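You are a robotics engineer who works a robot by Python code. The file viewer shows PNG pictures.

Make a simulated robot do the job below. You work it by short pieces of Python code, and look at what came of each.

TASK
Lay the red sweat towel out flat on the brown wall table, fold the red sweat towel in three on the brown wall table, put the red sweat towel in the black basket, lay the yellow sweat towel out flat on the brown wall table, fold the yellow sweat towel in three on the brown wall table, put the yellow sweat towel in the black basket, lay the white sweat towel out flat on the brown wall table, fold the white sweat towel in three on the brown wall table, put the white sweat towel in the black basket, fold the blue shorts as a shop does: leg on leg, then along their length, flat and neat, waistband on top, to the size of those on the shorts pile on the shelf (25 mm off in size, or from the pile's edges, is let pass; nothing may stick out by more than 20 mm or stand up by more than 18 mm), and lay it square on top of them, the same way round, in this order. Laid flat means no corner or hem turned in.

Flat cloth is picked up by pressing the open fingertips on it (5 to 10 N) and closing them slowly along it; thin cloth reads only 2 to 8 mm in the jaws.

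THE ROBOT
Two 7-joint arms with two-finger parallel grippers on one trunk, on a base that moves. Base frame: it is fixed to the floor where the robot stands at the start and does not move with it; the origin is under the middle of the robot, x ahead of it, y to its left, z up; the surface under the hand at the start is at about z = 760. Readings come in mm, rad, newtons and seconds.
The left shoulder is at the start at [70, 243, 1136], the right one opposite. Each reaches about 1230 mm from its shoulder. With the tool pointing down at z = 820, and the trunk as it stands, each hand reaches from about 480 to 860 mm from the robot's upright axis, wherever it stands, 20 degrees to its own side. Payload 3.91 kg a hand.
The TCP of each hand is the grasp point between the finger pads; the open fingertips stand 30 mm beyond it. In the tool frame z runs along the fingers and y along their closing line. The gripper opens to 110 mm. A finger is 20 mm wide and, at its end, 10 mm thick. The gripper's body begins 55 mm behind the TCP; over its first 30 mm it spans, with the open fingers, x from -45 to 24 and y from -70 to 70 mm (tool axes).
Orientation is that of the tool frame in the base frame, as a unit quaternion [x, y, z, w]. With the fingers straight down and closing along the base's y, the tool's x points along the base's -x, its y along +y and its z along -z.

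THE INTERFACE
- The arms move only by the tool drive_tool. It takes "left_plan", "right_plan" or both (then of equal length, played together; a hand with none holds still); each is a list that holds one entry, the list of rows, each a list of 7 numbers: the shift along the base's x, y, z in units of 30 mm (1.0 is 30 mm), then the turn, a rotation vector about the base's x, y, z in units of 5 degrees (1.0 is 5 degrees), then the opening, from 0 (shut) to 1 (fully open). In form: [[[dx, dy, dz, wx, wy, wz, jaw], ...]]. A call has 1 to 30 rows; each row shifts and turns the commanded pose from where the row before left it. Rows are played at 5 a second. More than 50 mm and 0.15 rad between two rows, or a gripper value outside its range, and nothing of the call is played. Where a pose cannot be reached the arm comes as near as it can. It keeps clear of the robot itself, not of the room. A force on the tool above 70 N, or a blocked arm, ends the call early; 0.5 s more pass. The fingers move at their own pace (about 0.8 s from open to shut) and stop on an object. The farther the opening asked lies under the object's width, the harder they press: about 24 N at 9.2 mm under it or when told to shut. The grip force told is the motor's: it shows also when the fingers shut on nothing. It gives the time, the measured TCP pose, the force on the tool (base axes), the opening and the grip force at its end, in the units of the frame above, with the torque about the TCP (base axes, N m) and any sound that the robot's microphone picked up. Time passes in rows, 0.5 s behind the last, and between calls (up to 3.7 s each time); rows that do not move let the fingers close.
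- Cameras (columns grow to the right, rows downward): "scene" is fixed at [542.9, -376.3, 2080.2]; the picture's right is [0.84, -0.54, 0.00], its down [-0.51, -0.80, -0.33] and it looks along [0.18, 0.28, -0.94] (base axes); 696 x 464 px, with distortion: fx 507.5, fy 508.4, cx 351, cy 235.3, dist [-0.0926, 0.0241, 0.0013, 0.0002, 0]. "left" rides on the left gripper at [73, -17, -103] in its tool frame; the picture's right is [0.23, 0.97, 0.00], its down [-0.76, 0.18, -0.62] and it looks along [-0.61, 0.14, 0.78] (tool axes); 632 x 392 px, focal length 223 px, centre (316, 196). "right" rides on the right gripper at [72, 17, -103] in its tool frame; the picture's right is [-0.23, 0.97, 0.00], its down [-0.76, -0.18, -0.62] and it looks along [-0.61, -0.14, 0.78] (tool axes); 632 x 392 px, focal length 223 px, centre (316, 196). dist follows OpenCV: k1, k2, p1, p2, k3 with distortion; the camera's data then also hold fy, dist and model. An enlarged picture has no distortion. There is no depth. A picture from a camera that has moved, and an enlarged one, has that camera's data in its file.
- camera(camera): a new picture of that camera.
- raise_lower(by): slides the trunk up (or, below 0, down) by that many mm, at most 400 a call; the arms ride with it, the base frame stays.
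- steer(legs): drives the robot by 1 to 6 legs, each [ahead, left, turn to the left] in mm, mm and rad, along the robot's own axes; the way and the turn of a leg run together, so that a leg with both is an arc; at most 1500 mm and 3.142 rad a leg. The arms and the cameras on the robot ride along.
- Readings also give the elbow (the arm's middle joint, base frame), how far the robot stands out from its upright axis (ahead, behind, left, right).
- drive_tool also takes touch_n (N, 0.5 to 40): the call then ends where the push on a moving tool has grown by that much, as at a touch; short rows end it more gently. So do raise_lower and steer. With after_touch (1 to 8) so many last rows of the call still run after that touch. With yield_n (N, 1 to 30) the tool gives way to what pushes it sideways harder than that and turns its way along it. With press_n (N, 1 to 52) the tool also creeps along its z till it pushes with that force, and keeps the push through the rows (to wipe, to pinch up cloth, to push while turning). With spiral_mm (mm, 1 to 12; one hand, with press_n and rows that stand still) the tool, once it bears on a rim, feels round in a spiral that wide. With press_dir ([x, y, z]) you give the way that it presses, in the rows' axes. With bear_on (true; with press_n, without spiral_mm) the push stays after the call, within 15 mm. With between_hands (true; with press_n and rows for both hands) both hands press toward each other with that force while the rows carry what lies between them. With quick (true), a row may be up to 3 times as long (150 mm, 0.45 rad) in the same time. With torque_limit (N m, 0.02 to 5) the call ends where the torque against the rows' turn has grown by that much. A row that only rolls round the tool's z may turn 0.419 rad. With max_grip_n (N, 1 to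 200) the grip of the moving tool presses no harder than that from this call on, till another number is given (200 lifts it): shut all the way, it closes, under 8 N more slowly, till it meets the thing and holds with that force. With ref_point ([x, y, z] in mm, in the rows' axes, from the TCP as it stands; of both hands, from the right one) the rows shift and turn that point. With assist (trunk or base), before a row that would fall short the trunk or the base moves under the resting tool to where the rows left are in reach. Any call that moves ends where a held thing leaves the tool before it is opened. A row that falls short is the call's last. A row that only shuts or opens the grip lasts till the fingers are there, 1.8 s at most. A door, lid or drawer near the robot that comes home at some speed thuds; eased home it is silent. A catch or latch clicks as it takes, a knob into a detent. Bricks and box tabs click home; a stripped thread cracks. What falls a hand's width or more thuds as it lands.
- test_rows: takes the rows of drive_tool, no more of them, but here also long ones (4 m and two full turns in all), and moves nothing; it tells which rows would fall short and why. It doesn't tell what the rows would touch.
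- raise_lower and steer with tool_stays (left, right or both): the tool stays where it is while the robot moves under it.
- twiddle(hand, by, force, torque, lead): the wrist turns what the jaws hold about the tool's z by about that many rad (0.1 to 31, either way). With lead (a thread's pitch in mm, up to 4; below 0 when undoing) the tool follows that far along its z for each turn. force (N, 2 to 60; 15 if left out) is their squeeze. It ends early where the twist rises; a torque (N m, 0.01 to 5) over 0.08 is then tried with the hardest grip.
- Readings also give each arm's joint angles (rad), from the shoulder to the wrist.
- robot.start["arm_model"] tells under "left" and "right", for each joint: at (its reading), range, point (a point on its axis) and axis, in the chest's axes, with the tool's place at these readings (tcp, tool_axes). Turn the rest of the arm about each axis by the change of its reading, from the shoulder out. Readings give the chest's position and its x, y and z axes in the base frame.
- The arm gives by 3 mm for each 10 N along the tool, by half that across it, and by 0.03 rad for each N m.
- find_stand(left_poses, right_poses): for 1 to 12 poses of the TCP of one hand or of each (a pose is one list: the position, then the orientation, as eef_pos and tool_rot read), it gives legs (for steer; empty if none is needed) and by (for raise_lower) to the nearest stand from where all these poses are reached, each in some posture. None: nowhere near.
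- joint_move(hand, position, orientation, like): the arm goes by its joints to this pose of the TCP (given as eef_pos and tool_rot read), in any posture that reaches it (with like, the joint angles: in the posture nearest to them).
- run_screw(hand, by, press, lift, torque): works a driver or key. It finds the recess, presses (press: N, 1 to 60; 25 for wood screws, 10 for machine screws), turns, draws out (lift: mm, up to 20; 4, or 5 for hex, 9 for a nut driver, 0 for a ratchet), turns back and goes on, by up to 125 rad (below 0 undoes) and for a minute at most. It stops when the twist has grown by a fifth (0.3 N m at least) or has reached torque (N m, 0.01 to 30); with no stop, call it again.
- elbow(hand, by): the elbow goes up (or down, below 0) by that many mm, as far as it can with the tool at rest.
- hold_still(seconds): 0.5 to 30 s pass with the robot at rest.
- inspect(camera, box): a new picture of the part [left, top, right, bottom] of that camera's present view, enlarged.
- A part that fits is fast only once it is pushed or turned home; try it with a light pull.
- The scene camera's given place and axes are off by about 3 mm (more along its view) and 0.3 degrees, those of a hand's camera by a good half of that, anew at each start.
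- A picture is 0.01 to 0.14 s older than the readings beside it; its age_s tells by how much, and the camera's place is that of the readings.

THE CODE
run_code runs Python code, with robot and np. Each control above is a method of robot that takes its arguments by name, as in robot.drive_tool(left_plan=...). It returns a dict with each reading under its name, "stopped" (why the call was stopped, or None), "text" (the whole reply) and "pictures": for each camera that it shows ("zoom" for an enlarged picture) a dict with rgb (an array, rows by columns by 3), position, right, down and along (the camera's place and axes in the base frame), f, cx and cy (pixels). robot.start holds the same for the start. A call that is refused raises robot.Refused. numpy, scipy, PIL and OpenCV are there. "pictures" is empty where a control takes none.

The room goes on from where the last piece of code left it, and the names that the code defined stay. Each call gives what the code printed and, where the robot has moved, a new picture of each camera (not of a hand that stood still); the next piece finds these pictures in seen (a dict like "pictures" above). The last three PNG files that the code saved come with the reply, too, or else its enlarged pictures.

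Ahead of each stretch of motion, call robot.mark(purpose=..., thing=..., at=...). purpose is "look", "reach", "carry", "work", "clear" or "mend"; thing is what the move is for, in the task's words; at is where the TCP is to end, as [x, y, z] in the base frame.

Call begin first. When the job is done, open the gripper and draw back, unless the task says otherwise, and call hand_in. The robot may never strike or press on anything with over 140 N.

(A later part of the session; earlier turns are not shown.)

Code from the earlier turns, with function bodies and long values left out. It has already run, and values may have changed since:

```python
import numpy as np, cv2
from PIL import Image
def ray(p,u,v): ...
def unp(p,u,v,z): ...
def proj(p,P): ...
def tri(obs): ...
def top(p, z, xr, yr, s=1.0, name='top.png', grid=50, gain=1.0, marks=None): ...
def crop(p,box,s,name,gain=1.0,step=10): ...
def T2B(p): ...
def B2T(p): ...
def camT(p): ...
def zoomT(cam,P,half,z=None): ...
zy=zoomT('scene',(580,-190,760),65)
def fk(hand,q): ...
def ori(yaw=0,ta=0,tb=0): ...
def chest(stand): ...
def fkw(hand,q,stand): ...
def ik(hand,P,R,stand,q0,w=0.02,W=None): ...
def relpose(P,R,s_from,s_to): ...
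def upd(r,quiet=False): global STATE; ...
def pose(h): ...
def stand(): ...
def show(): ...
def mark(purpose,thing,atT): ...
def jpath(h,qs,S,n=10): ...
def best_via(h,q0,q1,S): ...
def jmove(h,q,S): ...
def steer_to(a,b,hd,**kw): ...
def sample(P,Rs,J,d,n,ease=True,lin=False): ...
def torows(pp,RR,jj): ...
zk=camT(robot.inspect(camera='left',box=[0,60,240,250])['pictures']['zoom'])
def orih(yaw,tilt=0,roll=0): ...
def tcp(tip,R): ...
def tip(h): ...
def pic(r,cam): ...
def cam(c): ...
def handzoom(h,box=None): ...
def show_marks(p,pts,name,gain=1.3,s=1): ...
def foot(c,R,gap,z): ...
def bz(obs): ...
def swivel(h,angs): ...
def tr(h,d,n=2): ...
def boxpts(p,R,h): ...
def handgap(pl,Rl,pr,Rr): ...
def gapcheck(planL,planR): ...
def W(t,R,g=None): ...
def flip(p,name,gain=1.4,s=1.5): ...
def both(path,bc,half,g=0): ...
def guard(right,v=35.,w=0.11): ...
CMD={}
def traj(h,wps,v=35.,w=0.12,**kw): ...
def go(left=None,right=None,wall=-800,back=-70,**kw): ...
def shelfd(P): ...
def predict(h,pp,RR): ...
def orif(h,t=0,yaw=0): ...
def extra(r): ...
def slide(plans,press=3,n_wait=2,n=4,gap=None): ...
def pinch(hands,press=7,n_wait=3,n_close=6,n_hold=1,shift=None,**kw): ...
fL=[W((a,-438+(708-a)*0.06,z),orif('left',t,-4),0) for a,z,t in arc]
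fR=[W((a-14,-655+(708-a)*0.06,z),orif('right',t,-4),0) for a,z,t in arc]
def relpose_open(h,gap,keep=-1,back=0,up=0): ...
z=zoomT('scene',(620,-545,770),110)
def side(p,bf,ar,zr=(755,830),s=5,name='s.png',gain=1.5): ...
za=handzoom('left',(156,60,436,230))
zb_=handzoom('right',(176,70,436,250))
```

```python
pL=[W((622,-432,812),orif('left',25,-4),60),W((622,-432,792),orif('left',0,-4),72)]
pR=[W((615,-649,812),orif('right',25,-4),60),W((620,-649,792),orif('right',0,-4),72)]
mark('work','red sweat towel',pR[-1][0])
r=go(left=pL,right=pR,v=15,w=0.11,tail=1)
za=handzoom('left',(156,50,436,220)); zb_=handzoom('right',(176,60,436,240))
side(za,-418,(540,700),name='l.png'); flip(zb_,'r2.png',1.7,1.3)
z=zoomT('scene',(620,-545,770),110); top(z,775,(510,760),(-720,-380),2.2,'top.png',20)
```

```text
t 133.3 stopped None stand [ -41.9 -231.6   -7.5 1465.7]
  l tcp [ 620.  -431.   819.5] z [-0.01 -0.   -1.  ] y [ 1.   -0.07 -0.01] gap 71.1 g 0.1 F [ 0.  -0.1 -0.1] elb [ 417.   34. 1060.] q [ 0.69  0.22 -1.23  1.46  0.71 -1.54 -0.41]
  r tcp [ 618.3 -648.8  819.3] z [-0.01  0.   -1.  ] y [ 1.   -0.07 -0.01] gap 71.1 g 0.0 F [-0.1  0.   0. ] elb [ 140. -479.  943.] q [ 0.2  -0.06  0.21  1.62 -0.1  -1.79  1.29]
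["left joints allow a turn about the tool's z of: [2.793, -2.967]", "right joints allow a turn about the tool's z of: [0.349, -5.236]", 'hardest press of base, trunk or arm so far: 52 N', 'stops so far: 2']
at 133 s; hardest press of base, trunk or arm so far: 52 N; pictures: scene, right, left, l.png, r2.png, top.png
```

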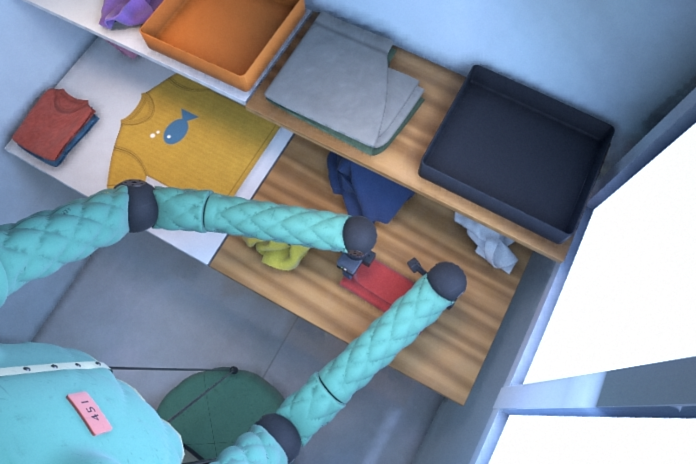

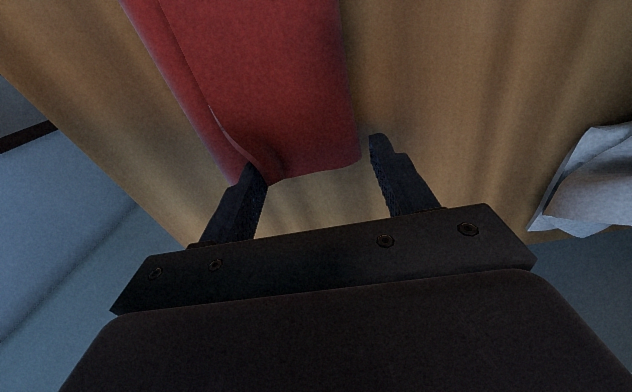

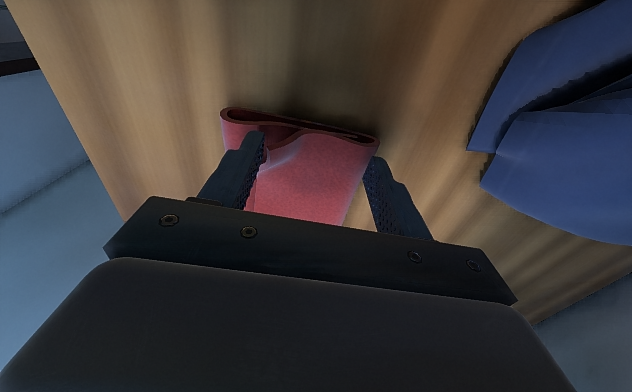

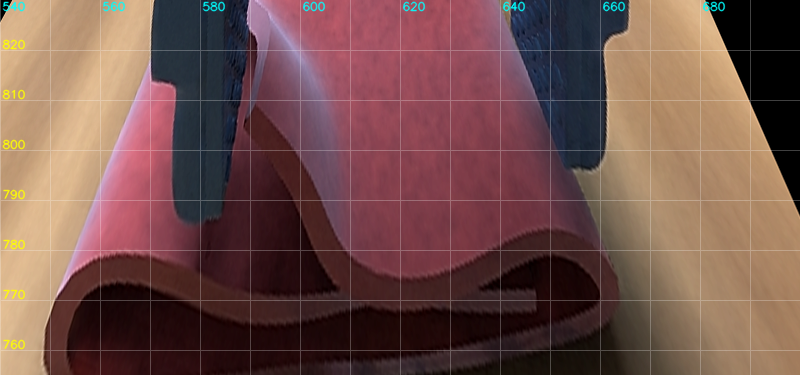

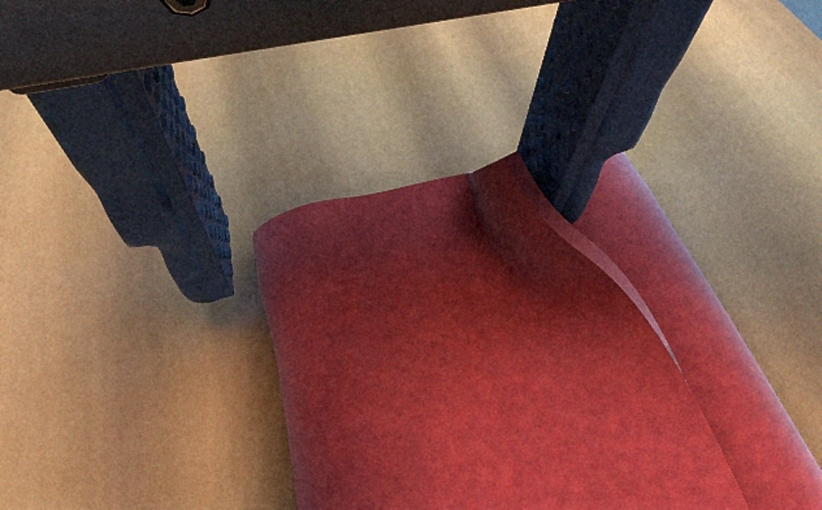

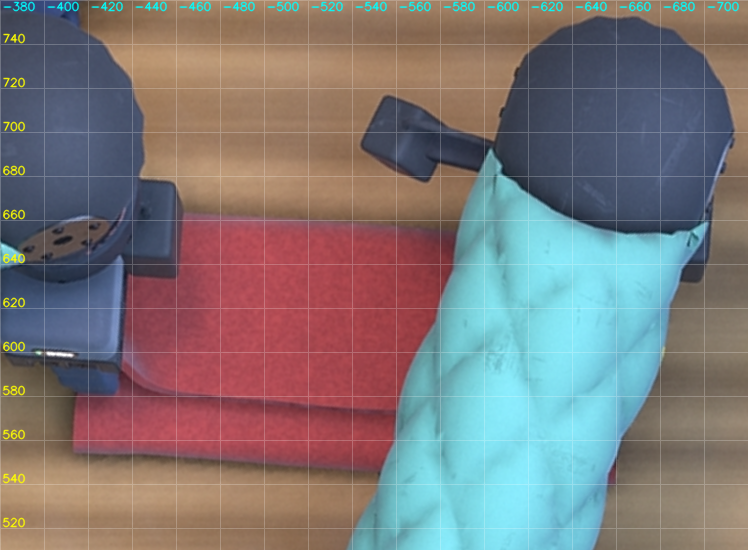

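```python
def az(obs):
    A=[];bb=[]
    for p,u,v in obs:
        o,d=ray(p,u,v); n=np.array([-d[2],d[0]]); n/=np.linalg.norm(n); A.append(n); bb.append(n@o[[0,2]])
    return np.linalg.lstsq(np.array(A),np.array(bb),rcond=None)[0]
zbk=zoomT('scene',(910,-650,1150),130)
top(zbk,1175,(720,1090),(-860,-440),2,'top.png',20,1.6)
top(zk,1175,(720,1090),(-860,-440),2,'top2.png',20,2.2)
top(zbk,1117,(720,1090),(-860,-440),2,'top3.png',20,1.6)
```

```text
at 133 s; hardest press of base, trunk or arm so far: 52 N; pictures: top.png, top2.png, top3.png
```

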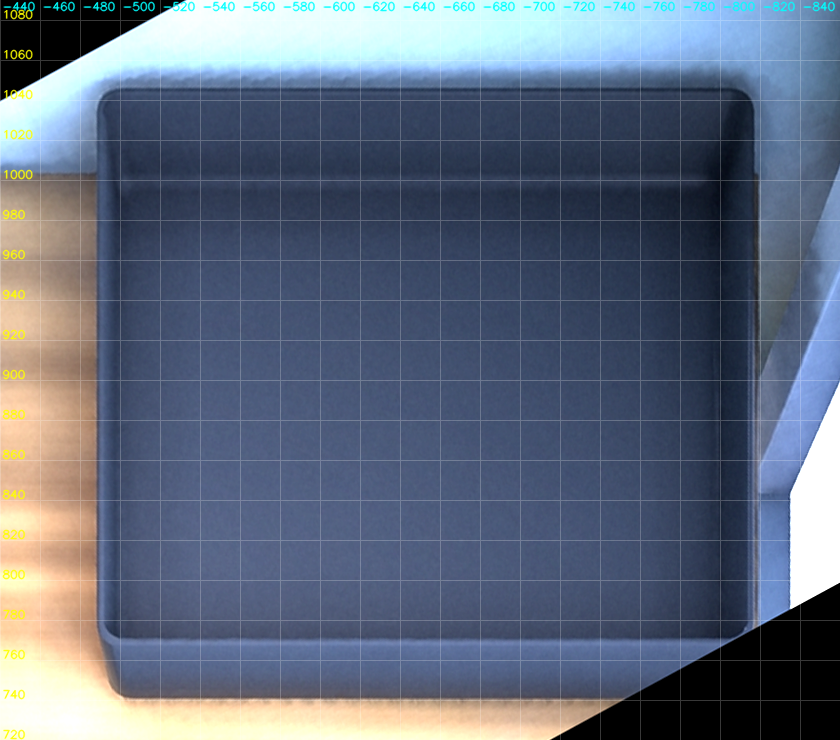

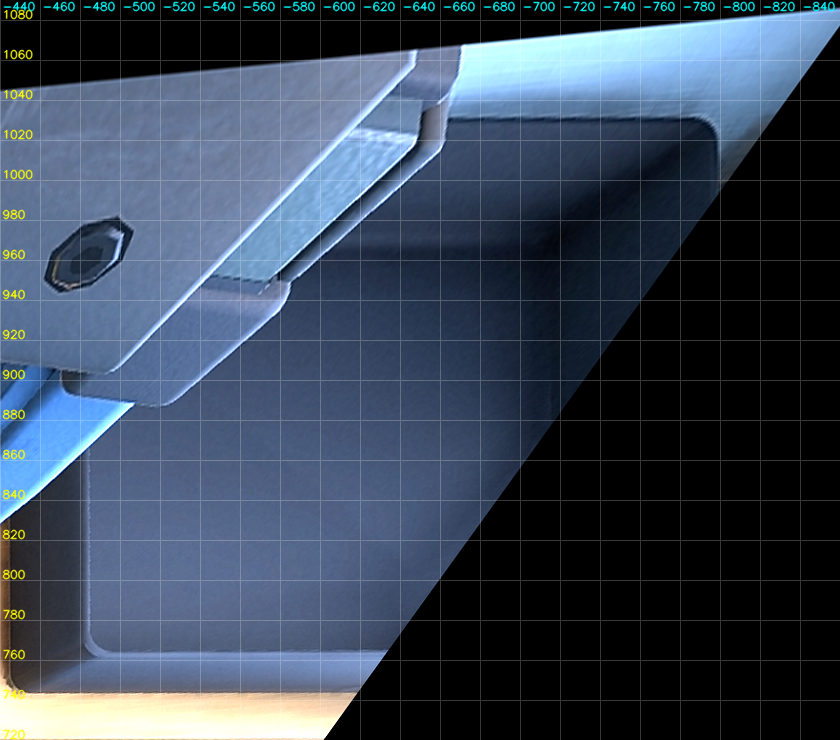

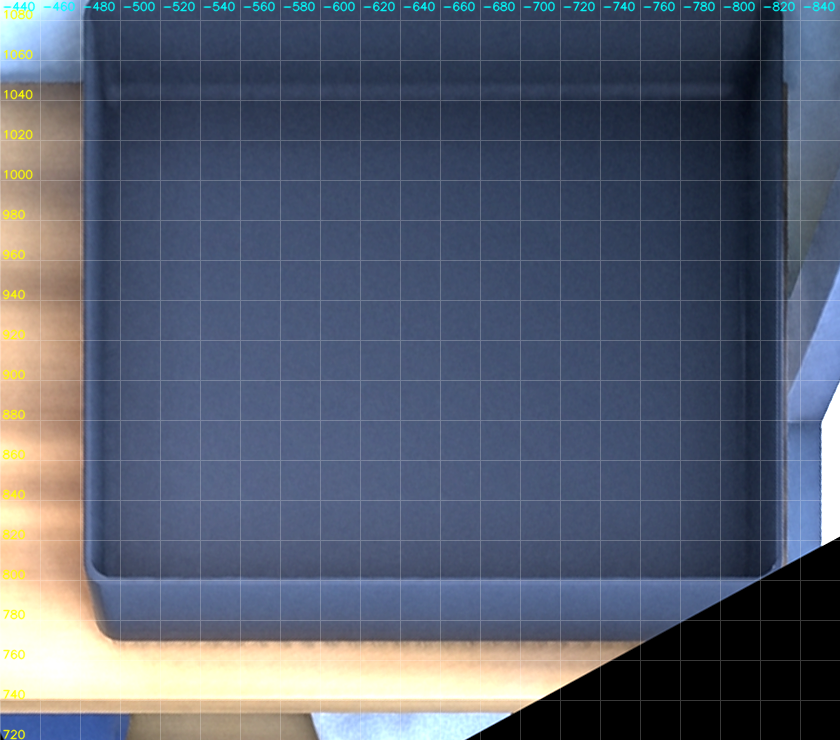

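```python
RG=orih(-3,20)
pL=[W((598,-431,803),orif('left',2,-2),66),W((600,-440,822),orih(-50,10),58),W((620,-449,805),RG,54)]
pR=[W((592,-649,803),orif('right',2,-2),66),W((592,-637,822),orih(-50,10),58),W((611,-623,805),RG,54)]
go(left=pL,right=pR,dry=True); gapcheck(pL,pR)
```

```text
right arm reaches b -727 elbow a [119. 111. 103.  95.  88.  81.  74.  66.  57.  50.  43.  37.  32.  29.
  26.]
left q min [ 0.37  0.08 -1.22  1.48  0.05 -1.56 -0.39] max [ 0.68  0.24 -0.92  1.63  0.7  -1.53  1.  ] err [0. 0.] elbow end [278. -14. 970.] arm-shelf gap 101 lowest body z 877
right q min [ 0.03 -0.06 -0.2   1.64 -0.1  -1.79  0.19] max [ 0.18  0.36  0.2   1.82  0.3  -1.4   1.28] err [0. 0.] elbow end [  26. -671.  959.] arm-shelf gap 104 lowest body z 877
rows 18
every row is in reach
hand gaps [72, 73, 70, 62, 50, 35, 20, 25, 39, 41, 31, 33, 36, 37, 34]
at 133 s; hardest press of base, trunk or arm so far: 52 N; pictures: scene
```

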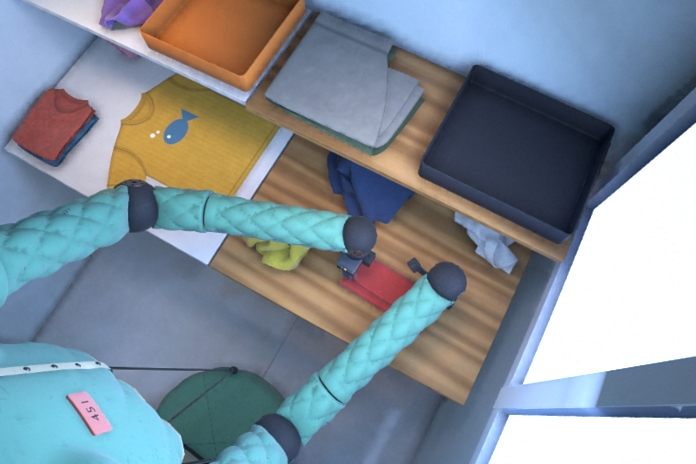

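```python
mark('reach','red sweat towel',pR[-1][0])
r=go(left=pL,right=pR,v=18,w=0.125)
z=zoomT('scene',(620,-545,770),110); top(z,772,(510,760),(-720,-380),2.2,'top.png',20)
pl=cam('left'); pr=cam('right')
top(pl,774,(540,690),(-640,-390),3,'l.png',20,1.5); top(pr,774,(530,680),(-700,-450),3,'r.png',20,1.7)
```

```text
t 137.2 stopped None stand [ -41.9 -231.6   -7.5 1465.3]
  l tcp [ 608.4 -447.5  830.1] z [ 0.34 -0.02 -0.94] y [ 0.06  1.   -0.  ] gap 54.9 g 0.0 F [-0.2  0.3  0.5] elb [282.  -7. 971.] q [ 0.38  0.1  -0.93  1.59  0.06 -1.53  1.  ]
  r tcp [ 599.3 -622.8  829.8] z [ 0.34 -0.03 -0.94] y [ 0.06  1.   -0.01] gap 54.3 g 0.1 F [-0.2  0.1  0.2] elb [  27. -674.  958.] q [ 0.04  0.36 -0.21  1.81  0.29 -1.4   0.2 ]
["left joints allow a turn about the tool's z of: [5.061, -1.047]", "right joints allow a turn about the tool's z of: [1.571, -4.712]", 'hardest press of base, trunk or arm so far: 52 N', 'stops so far: 2']
at 137 s; hardest press of base, trunk or arm so far: 52 N; pictures: scene, right, left, top.png, l.png, r.png
```

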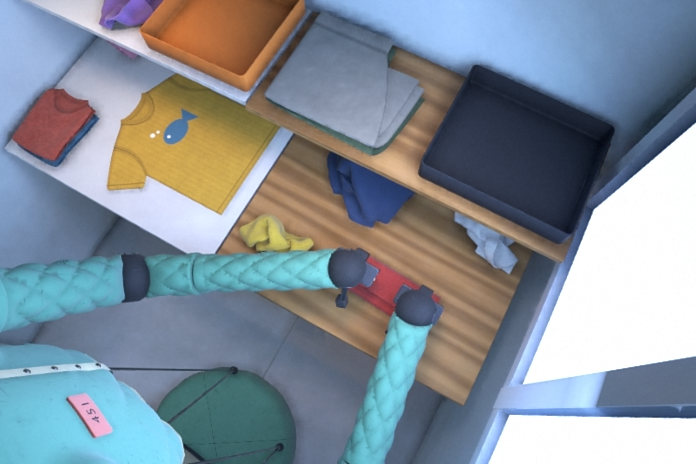

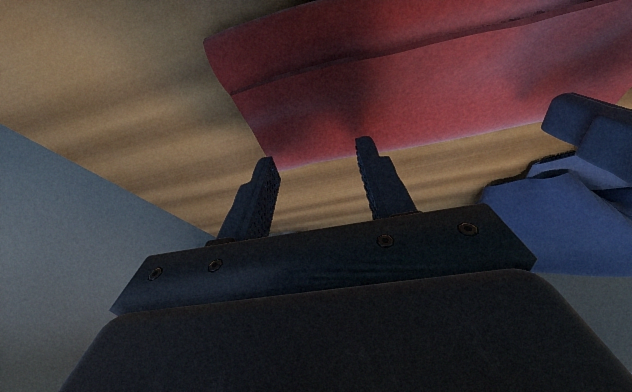

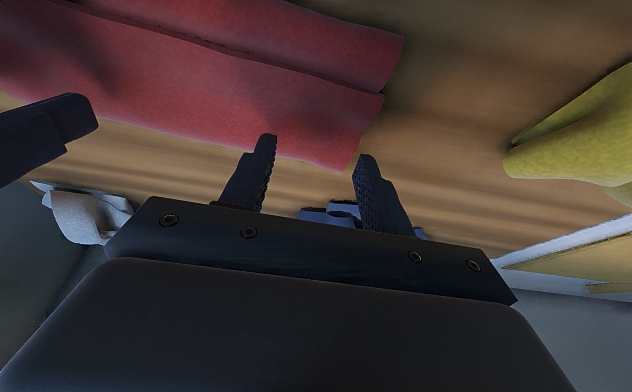

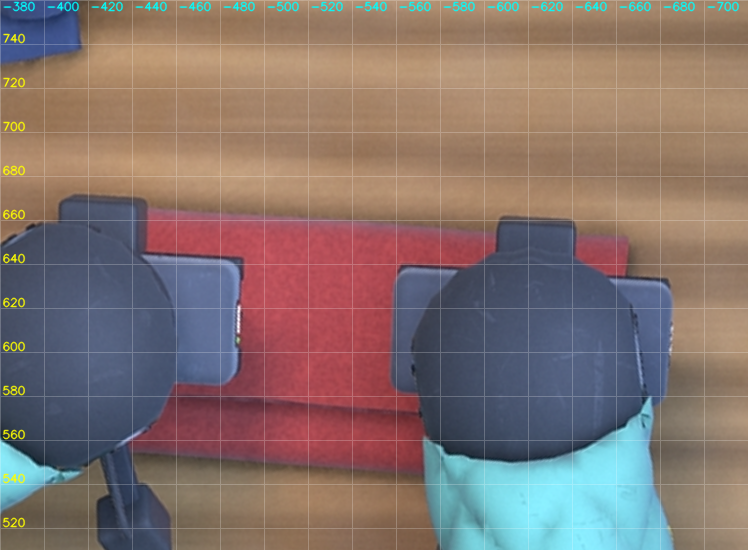

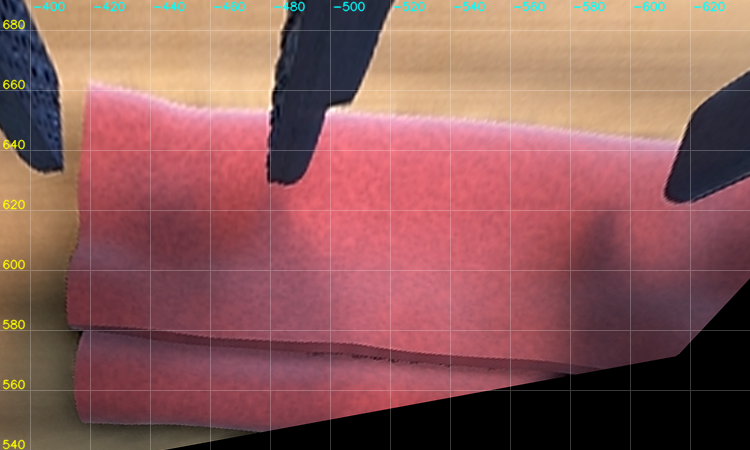

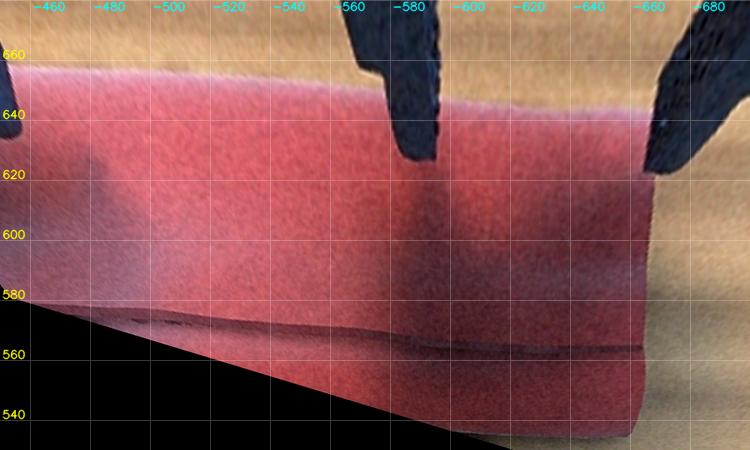

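```python
mark('reach','red sweat towel',(597,-615,800))
go(left=[W((619,-453,778),RG,54)],right=[W((607,-628,778),RG,54)],v=10,ease=False,quiet=True)
r=pinch(['left','right'],press=9,n_wait=4,n_close=7,shift={'left':(-1,-14,0),'right':(1,14,0)})
za=handzoom('left',(196,40,436,190)); zb_=handzoom('right',(196,50,436,200)); flip(za,'l.png',1.6,1); flip(zb_,'r.png',1.8,1)
```

```text
["left joints allow a turn about the tool's z of: [5.061, -1.047]", "right joints allow a turn about the tool's z of: [1.571, -4.712]", 'hardest press of base, trunk or arm so far: 52 N', 'stops so far: 2']
left tip [ 617.6 -464.1  772.4] gap 8.1 F [-0.5  3.5  8.4]
right tip [ 606.9 -616.1  772.5] gap 8.7 F [-0.8 -2.9  8.6]
at 142 s; hardest press of base, trunk or arm so far: 52 N; pictures: scene, right, left, l.png, r.png
```

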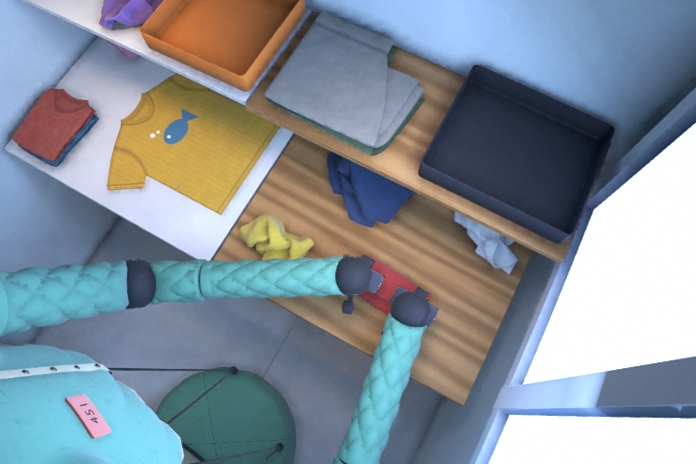

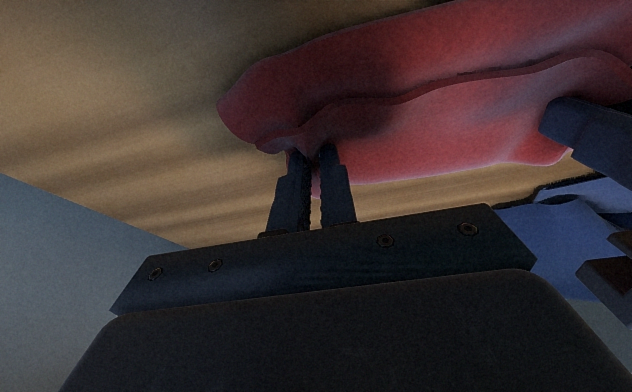

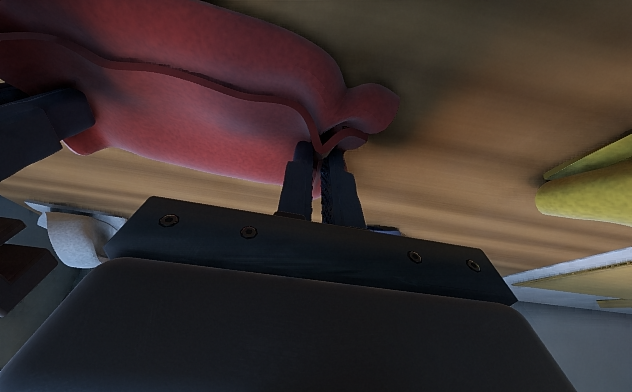

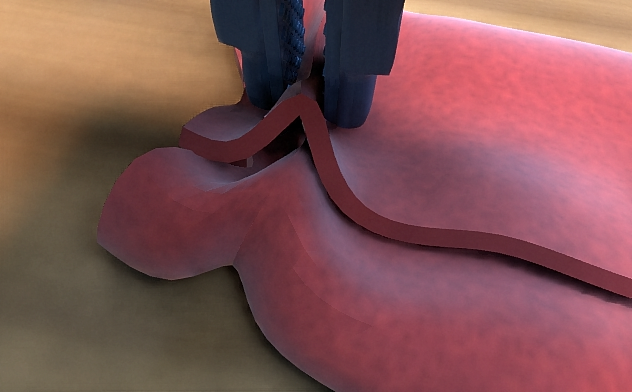

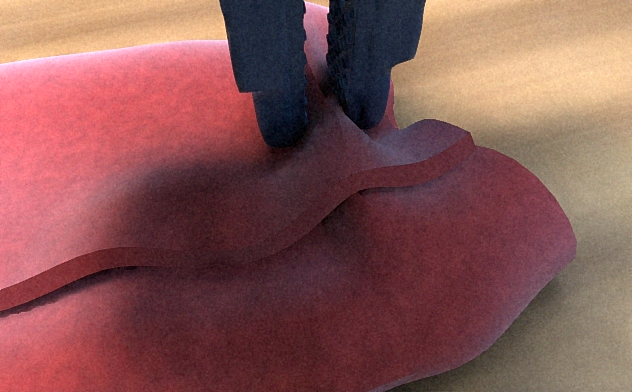

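```python
mark('carry','red sweat towel',(960,-720,1160))
r=go(left=[W((616,-466,860),orih(-2,24),0)],right=[W((608,-618,860),orih(-2,24),0)],v=20)
def carry(path,half):
    return ([W((a,b+half,z),orih(0,t),0) for a,b,z,t in path],[W((a,b-half,z),orih(0,t),0) for a,b,z,t in path])
pL,pR=carry([(630,-550,1050,32),(665,-570,1210,38),(800,-610,1250,36),(940,-640,1215,32),(975,-645,1140,28)],76)
go(left=pL,right=pR,dry=True)
```

```text
t 144.0 stopped None stand [ -41.9 -231.6   -7.5 1465.2]
  l tcp [ 603.4 -466.7  884.7] z [ 0.4  -0.02 -0.91] y [ 0.04  1.   -0.  ] gap 7.8 g 18.4 F [-0.6  0.2  0.3] elb [287. -22. 973.] q [ 0.39  0.07 -0.94  1.66 -0.   -1.61  1.02]
  r tcp [ 595.9 -616.5  883.6] z [ 0.41 -0.01 -0.91] y [ 0.03  1.   -0.  ] gap 8.4 g 24.2 F [ 0.   0.2 -0.2] elb [  21. -682.  961.] q [ 0.03  0.38 -0.19  1.92  0.3  -1.43  0.2 ]
["left joints allow a turn about the tool's z of: [5.236, -0.873]", "right joints allow a turn about the tool's z of: [1.571, -4.712]", 'hardest press of base, trunk or arm so far: 52 N', 'stops so far: 2']
right arm reaches b -797 elbow a [ 23.  32.  43.  56.  72.  92. 117. 143. 166. 185. 213. 244. 274. 298.
 321. 344. 363. 377. 385. 389.]
left q min [ 0.39 -0.32 -0.94  0.8  -0.21 -2.    0.72] max [ 1.04  0.06 -0.52  1.89 -0.01 -1.47  1.04] err [0. 0.] elbow end [ 489. -244. 1237.] arm-shelf gap 134 lowest body z 941
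right q min [ 0.02  0.32 -0.25  1.2   0.32 -1.8  -0.02] max [ 0.86  0.45 -0.07  2.19  0.51 -1.44  0.23] err [0. 0.] elbow end [ 389. -697. 1157.] arm-shelf gap 115 lowest body z 941
rows 23
every row is in reach
at 144 s; hardest press of base, trunk or arm so far: 52 N; pictures: scene, right, left
```

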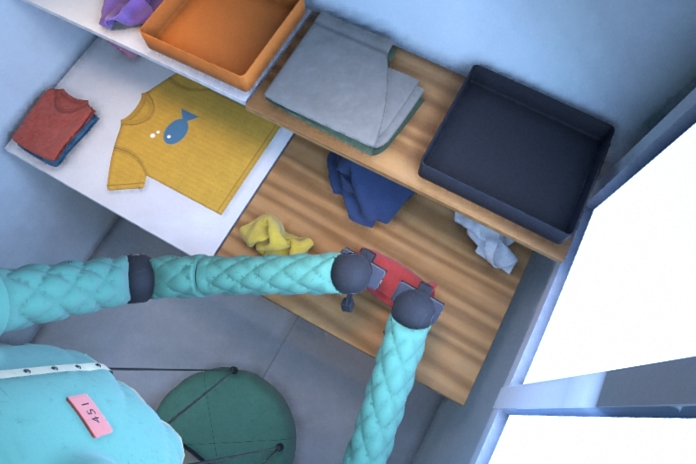

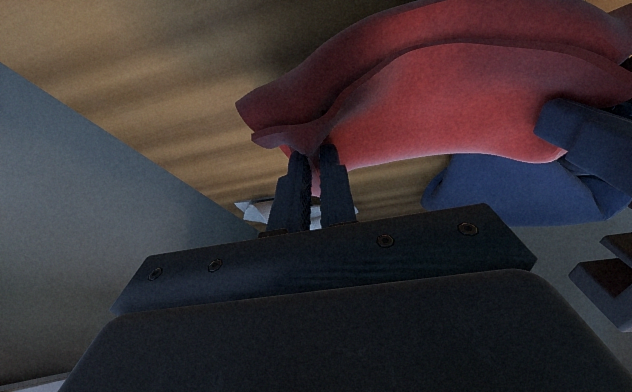

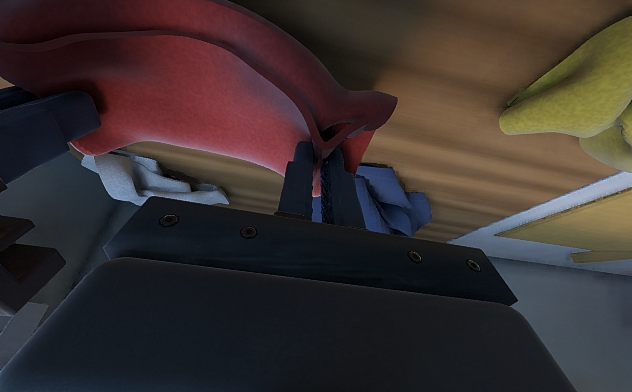

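```python
pL,pR=carry([(632,-545,1050,36),(668,-560,1210,42),(800,-600,1250,38),(950,-632,1215,32),(978,-636,1180,29)],80)
mark('carry','red sweat towel',pR[-1][0])
r=go(left=pL,right=pR,v=32)
z=zoomT('scene',(930,-640,1150),130); top(z,1150,(720,1090),(-860,-440),2,'top.png',20,1.3)
```

```text
t 149.9 stopped None stand [ -41.9 -231.6   -7.5 1465.3]
  l tcp [ 963.1 -557.7 1202.5] z [ 0.48 -0.   -0.87] y [ 0.  1. -0.] gap 7.8 g 18.1 F [-0.6  0.2  0.5] elb [ 511. -204. 1244.] q [ 1.08 -0.22 -0.65  0.94  0.12 -1.55  0.77]
  r tcp [ 964.2 -715.3 1201.9] z [ 0.48 -0.   -0.88] y [-0.  1. -0.] gap 8.4 g 23.9 F [-0.1  0.4  0.1] elb [ 395. -701. 1171.] q [ 0.9   0.32 -0.26  1.26  0.45 -1.56  0.02]
["left joints allow a turn about the tool's z of: [4.014, -1.396]", "right joints allow a turn about the tool's z of: [3.665, -3.316]", 'hardest press of base, trunk or arm so far: 52 N', 'stops so far: 2']
at 150 s; hardest press of base, trunk or arm so far: 52 N; pictures: scene, right, left, top.png
```

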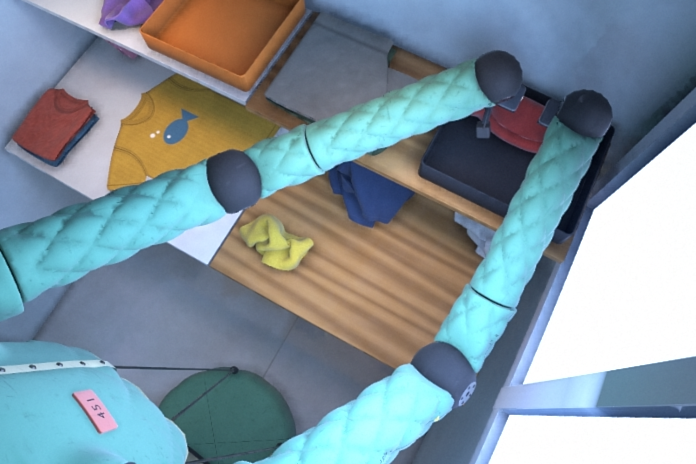

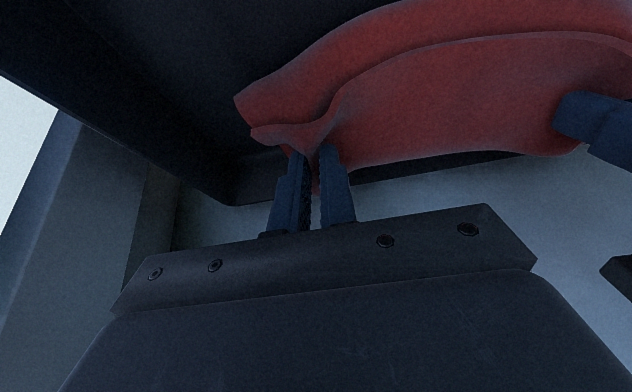

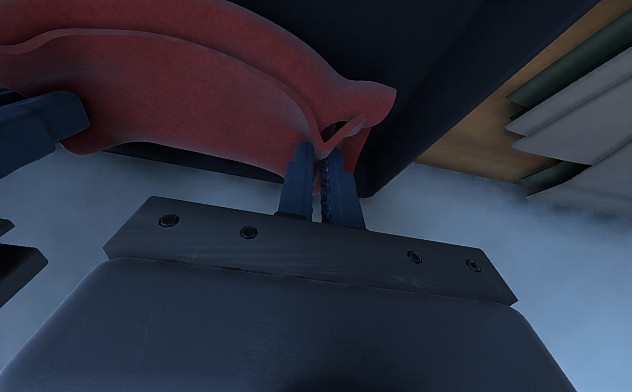

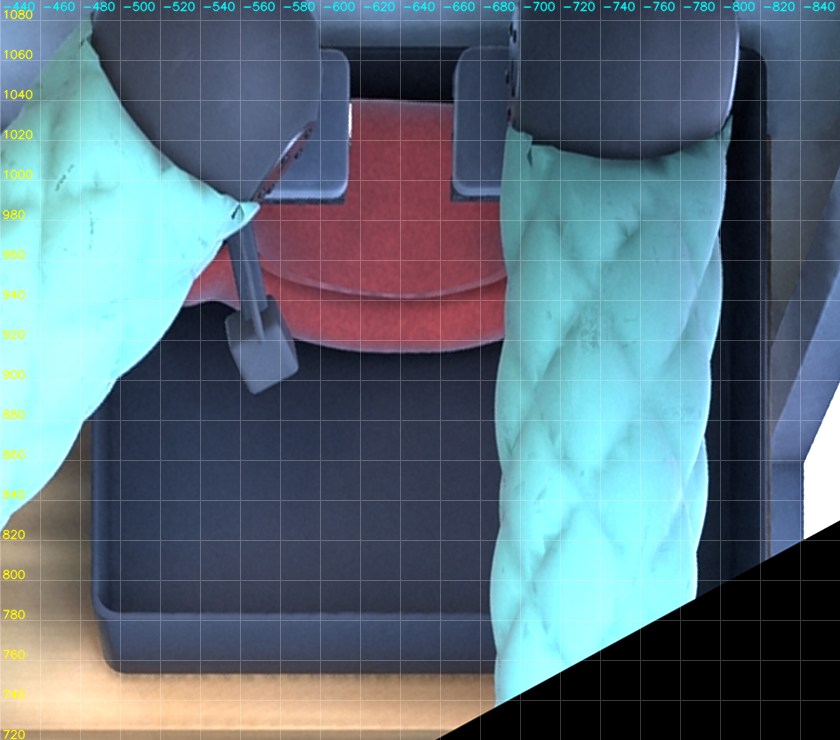

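```python
Rb=orih(0,24)
mark('carry','red sweat towel',(958,-718,1160))
go(left=[W((971,-554,1146),Rb,0)],right=[W((971,-718,1146),Rb,0)],v=12,ease=False,quiet=True)
r=go(left=[W((971,-554,1122),Rb,0)],right=[W((971,-718,1122),Rb,0)],v=4,ease=False,touch_n=2.5)
print(tip('left'),tip('right'))
```

```text
["left joints allow a turn about the tool's z of: [4.014, -1.396]", "right joints allow a turn about the tool's z of: [3.665, -3.316]", 'hardest press of base, trunk or arm so far: 52 N', 'stops so far: 2']
t 152.4 stopped stopped in row 4 (left hand): the force on the tool changed by as much as was asked; the commanded pose now lies on the row's line, as far along as the tool got stand [ -41.9 -231.6   -7.5 1465.3]
  l tcp [ 954.7 -555.1 1163.5] z [ 0.4   0.   -0.91] y [0. 1. 0.] gap 7.8 g 17.9 F [-0.3 -0.4  0.4] elb [ 505. -209. 1234.] q [ 1.05 -0.23 -0.63  0.9   0.15 -1.57  0.75]
  r tcp [ 958.2 -716.3 1162.5] z [ 0.41 -0.   -0.91] y [-0.  1. -0.] gap 8.4 g 23.7 F [-0.1  0.6  0.3] elb [ 393. -699. 1165.] q [ 0.88  0.32 -0.27  1.22  0.45 -1.59  0.01]
["left joints allow a turn about the tool's z of: [4.014, -1.222]", "right joints allow a turn about the tool's z of: [3.665, -3.316]", 'hardest press of base, trunk or arm so far: 52 N', 'stops so far: 2', "stopped in row 4 (left hand): the force on the tool changed by as much as was asked; the commanded pose now lies on the row's line, as far along as the tool got"]
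[ 966.86 -555.07 1136.07] [ 970.39 -716.3  1135.1 ]
at 152 s; hardest press of base, trunk or arm so far: 52 N; pictures: scene, right, left
```

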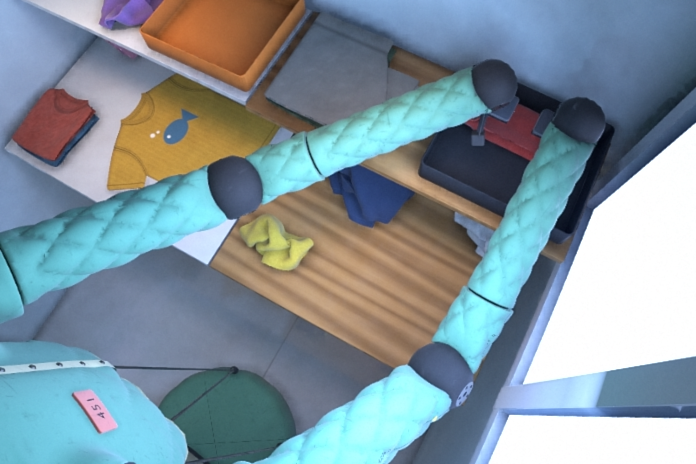

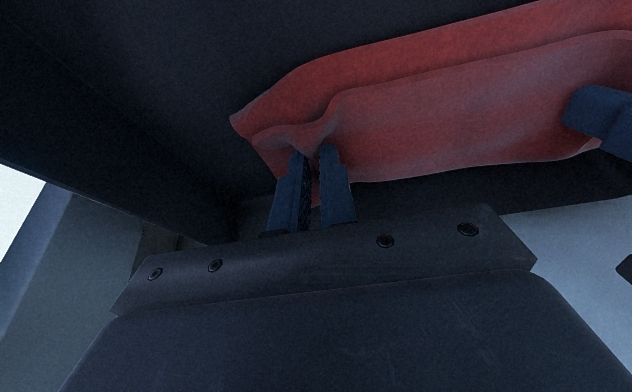

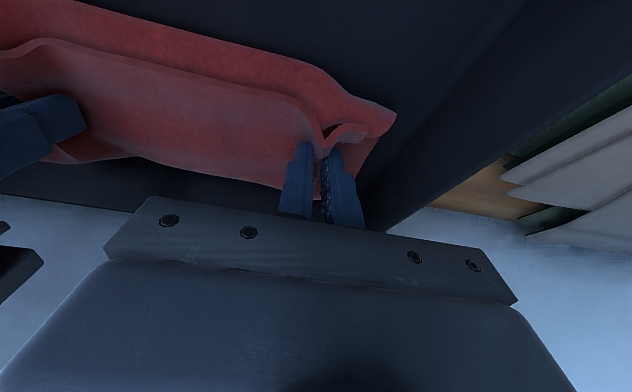

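```python
mark('clear','red sweat towel',(940,-730,1230))
go(left=[W((967,-538,1135),Rb,46)],right=[W((970,-733,1135),Rb,46)],n=5,ease=False,quiet=True)
r=go(left=[W((955,-538,1205),orih(0,28),40)],right=[W((957,-728,1205),orih(0,28),40)],v=25,ease=False,wall=-812)
pl=cam('left'); flip(pl,'l.png',1.6,1.3)
zy=zoomT('scene',(580,-190,770),60); top(zy,775,(480,680),(-320,-60),3.5,'top.png',20)
z=zoomT('scene',(930,-640,1150),130); top(z,1132,(720,1090),(-860,-440),2,'top2.png',20,1.3)
```

```text
Traceback (most recent call last):
  File "code77", line 3, in <module>
    go(left=[W((967,-538,1135),Rb,46)],right=[W((970,-733,1135),Rb,46)],n=5,ease=False,quiet=True)
    ~~^^^^^^^^^^^^^^^^^^^^^^^^^^^^^^^^^^^^^^^^^^^^^^^^^^^^^^^^^^^^^^^^^^^^^^^^^^^^^^^^^^^^^^^^^^^^
  File "code39", line 22, in go
    elif m<wall or ea.min()<back: raise RuntimeError('too near: wall %d back %d'%(m,ea.min()))
                                  ^^^^^^^^^^^^^^^^^^^^^^^^^^^^^^^^^^^^^^^^^^^^^^^^^^^^^^^^^^^^
RuntimeError: too near: wall -807 back 394
at 152 s; hardest press of base, trunk or arm so far: 52 N; pictures: none, as the robot has not moved
```

```python
mark('clear','red sweat towel',(940,-730,1230))
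go(left=[W((967,-538,1135),Rb,46)],right=[W((970,-732,1135),Rb,46)],n=5,ease=False,quiet=True,wall=-812)
r=go(left=[W((955,-538,1205),orih(0,28),40)],right=[W((957,-724,1205),orih(0,28),40)],v=25,ease=False,wall=-812)
pl=cam('left'); flip(pl,'l.png',1.6,1.3)
zy=zoomT('scene',(580,-190,770),60); top(zy,775,(480,680),(-320,-60),3.5,'top.png',20)
z=zoomT('scene',(930,-640,1150),130); top(z,1132,(720,1090),(-860,-440),2,'top2.png',20,1.3)
```

```text
["left joints allow a turn about the tool's z of: [4.014, -1.396]", "right joints allow a turn about the tool's z of: [3.665, -3.142]", 'hardest press of base, trunk or arm so far: 52 N', 'stops so far: 2']
t 155.8 stopped None stand [ -41.9 -231.6   -7.5 1465.3]
  l tcp [ 939.8 -537.2 1233.3] z [ 0.47 -0.01 -0.88] y [ 0.    1.   -0.01] gap 41.7 g 0.0 F [-0.2  0.   0.9] elb [ 509. -189. 1227.] q [ 1.04 -0.19 -0.63  1.09  0.12 -1.66  0.76]
  r tcp [ 943.  -724.3 1232.5] z [ 0.47  0.   -0.88] y [-0.  1. -0.] gap 40.0 g 0.1 F [-0.4 -0.   0.4] elb [ 391. -713. 1174.] q [ 0.9   0.35 -0.24  1.33  0.47 -1.64  0.02]
["left joints allow a turn about the tool's z of: [4.189, -1.222]", "right joints allow a turn about the tool's z of: [3.665, -3.316]", 'hardest press of base, trunk or arm so far: 52 N', 'stops so far: 2']
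at 156 s; hardest press of base, trunk or arm so far: 52 N; pictures: scene, right, left, l.png, top.png, top2.png
```

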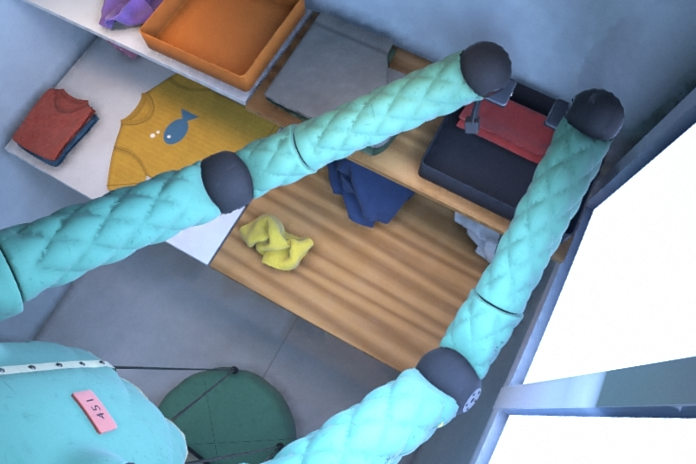

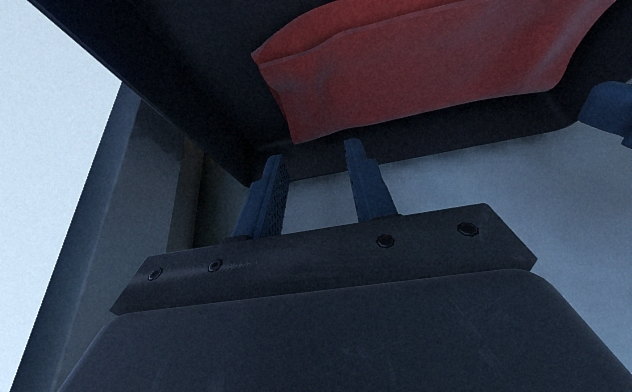

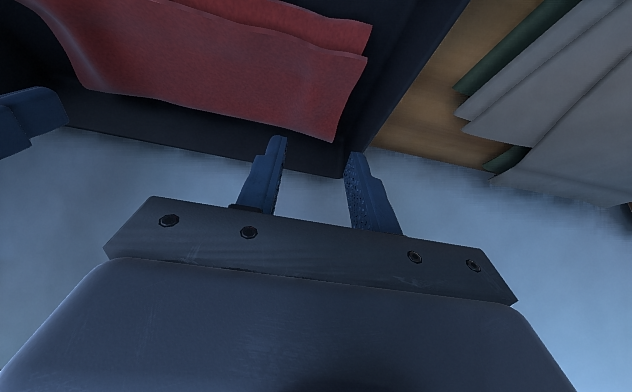

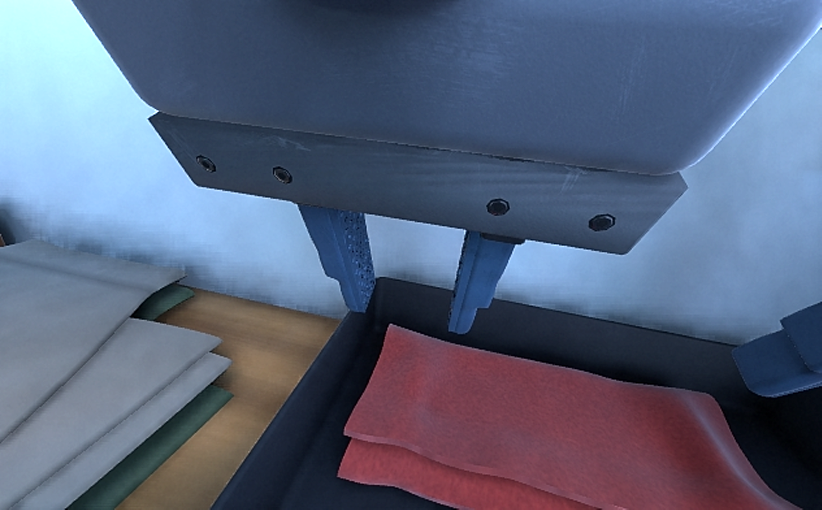

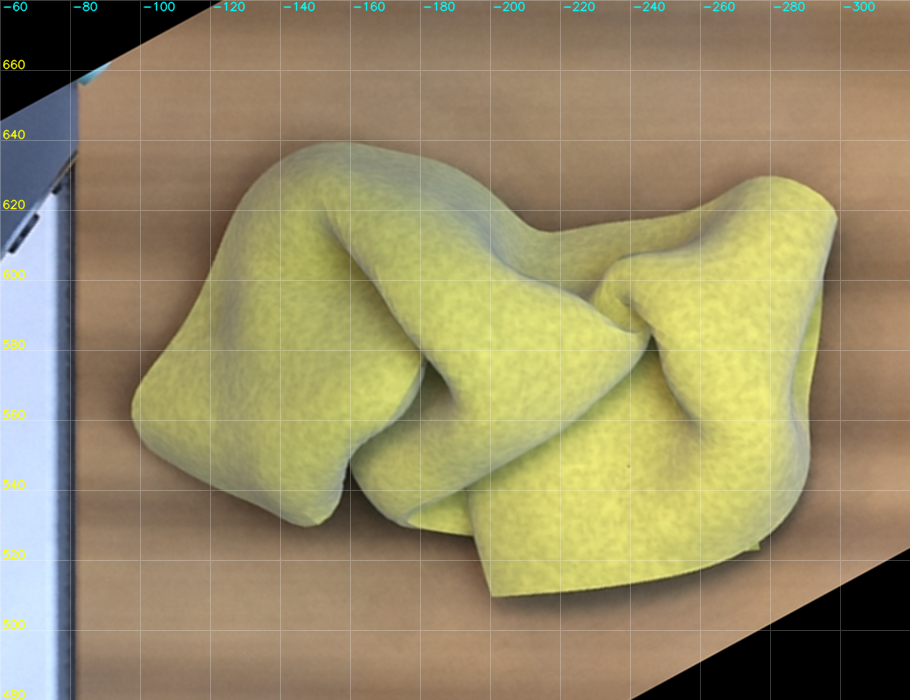

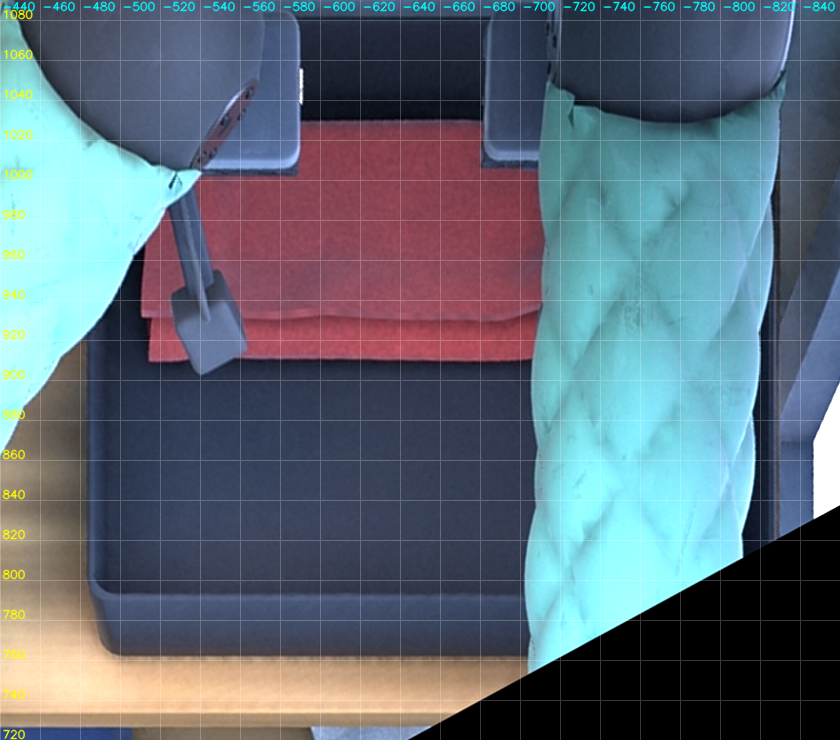

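```python
zpile2=handzoom('left',(432,0,632,230)); zpile3=cam('left')
pL=[W((800,-480,1235),orih(5,36),34),W((610,-360,1150),orih(15,40),34),W((530,-260,960),orih(35,20),34),W((520,-235,880),orih(45,15),34)]
pR=[W((800,-680,1235),orih(0,36),34),W((640,-620,1150),orih(5,40),34),W((560,-560,960),orih(15,20),34),W((550,-520,880),orih(20,15),34)]
go(left=pL,right=pR,dry=True)
```

```text
right arm reaches b -791 elbow a [369. 346. 322. 299. 275. 247. 214. 177. 140. 109.  91.  72.  54.  40.
  31.  27.  23.  24.]
left q min [-0.1  -0.21 -0.75  1.07 -0.6  -2.    0.69] max [ 1.03 -0.07 -0.33  2.14  0.11 -1.66  1.06] err [0. 0.] elbow end [  28. -110.  936.] arm-shelf gap 159 lowest body z 956
right q min [ 0.04  0.36 -0.33  1.34  0.44 -1.75  0.02] max [ 0.87  0.47 -0.07  2.23  0.51 -1.62  0.17] err [0. 0.] elbow end [  24. -703.  971.] arm-shelf gap 163 lowest body z 956
rows 23
every row is in reach
at 156 s; hardest press of base, trunk or arm so far: 52 N; pictures: scene, 256_zoom.png
```

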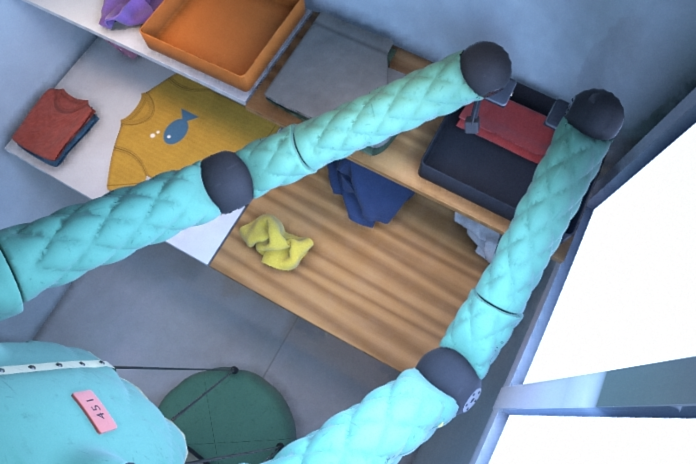

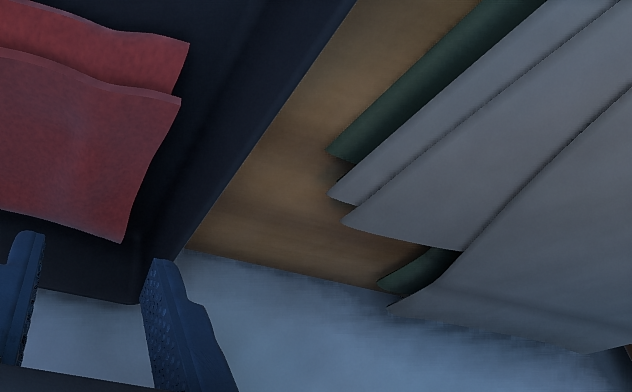

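```python
pL=[W((800,-480,1235),orih(0,36),34),W((620,-360,1150),orih(-5,40),34),W((555,-240,980),orih(-5,22),34),W((545,-205,890),orih(0,12),34)]
pR=[W((800,-680,1235),orih(0,36),34),W((640,-620,1150),orih(3,40),34),W((580,-540,980),orih(10,22),34),W((570,-480,880),orih(15,12),34)]
go(left=pL,right=pR,dry=True)
mark('reach','yellow sweat towel',pL[-1][0])
r=go(left=pL,right=pR,v=38)
yl=zoomT('left',(575,-195,775),130); flip(yl,'l.png',1.2,1.5)
yr=zoomT('right',(575,-220,775),75); flip(yr,'r.png',1.4,1.5)
```

```text
right arm reaches b -791 elbow a [370. 348. 325. 302. 279. 254. 222. 187. 152. 120. 103.  88.  74.  62.
  55.  53.  54.  57.  62.]
left q min [ 0.14 -0.2  -0.83  1.08 -0.04 -1.97  0.77] max [ 1.03  0.39 -0.64  2.23  0.25 -1.66  0.88] err [0. 0.] elbow end [185. 171. 967.] arm-shelf gap 159 lowest body z 968
right q min [ 0.09  0.36 -0.4   1.34  0.37 -1.75  0.02] max [ 0.87  0.44 -0.07  2.23  0.5  -1.63  0.19] err [0. 0.] elbow end [  62. -668.  960.] arm-shelf gap 163 lowest body z 958
rows 23
every row is in reach
t 161.4 stopped None stand [ -41.9 -231.6   -7.5 1465.3]
  l tcp [ 538.8 -205.3  920.6] z [ 0.21 -0.01 -0.98] y [-0.    1.   -0.01] gap 33.9 g 0.1 F [0.1 0.3 0. ] elb [185. 172. 967.] q [ 0.14  0.4  -0.64  2.09  0.25 -1.79  0.88]
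  r tcp [ 565.  -482.4  909.5] z [ 0.2   0.05 -0.98] y [-0.26  0.97 -0.  ] gap 33.0 g 0.1 F [-0.   0.1  0.3] elb [  67. -671.  962.] q [ 0.12  0.36 -0.42  1.99  0.36 -1.7   0.14]
["left joints allow a turn about the tool's z of: [5.061, -1.745]", "right joints allow a turn about the tool's z of: [1.571, -3.84]", 'hardest press of base, trunk or arm so far: 52 N', 'stops so far: 2']
at 161 s; hardest press of base, trunk or arm so far: 52 N; pictures: scene, right, left, l.png, r.png
```

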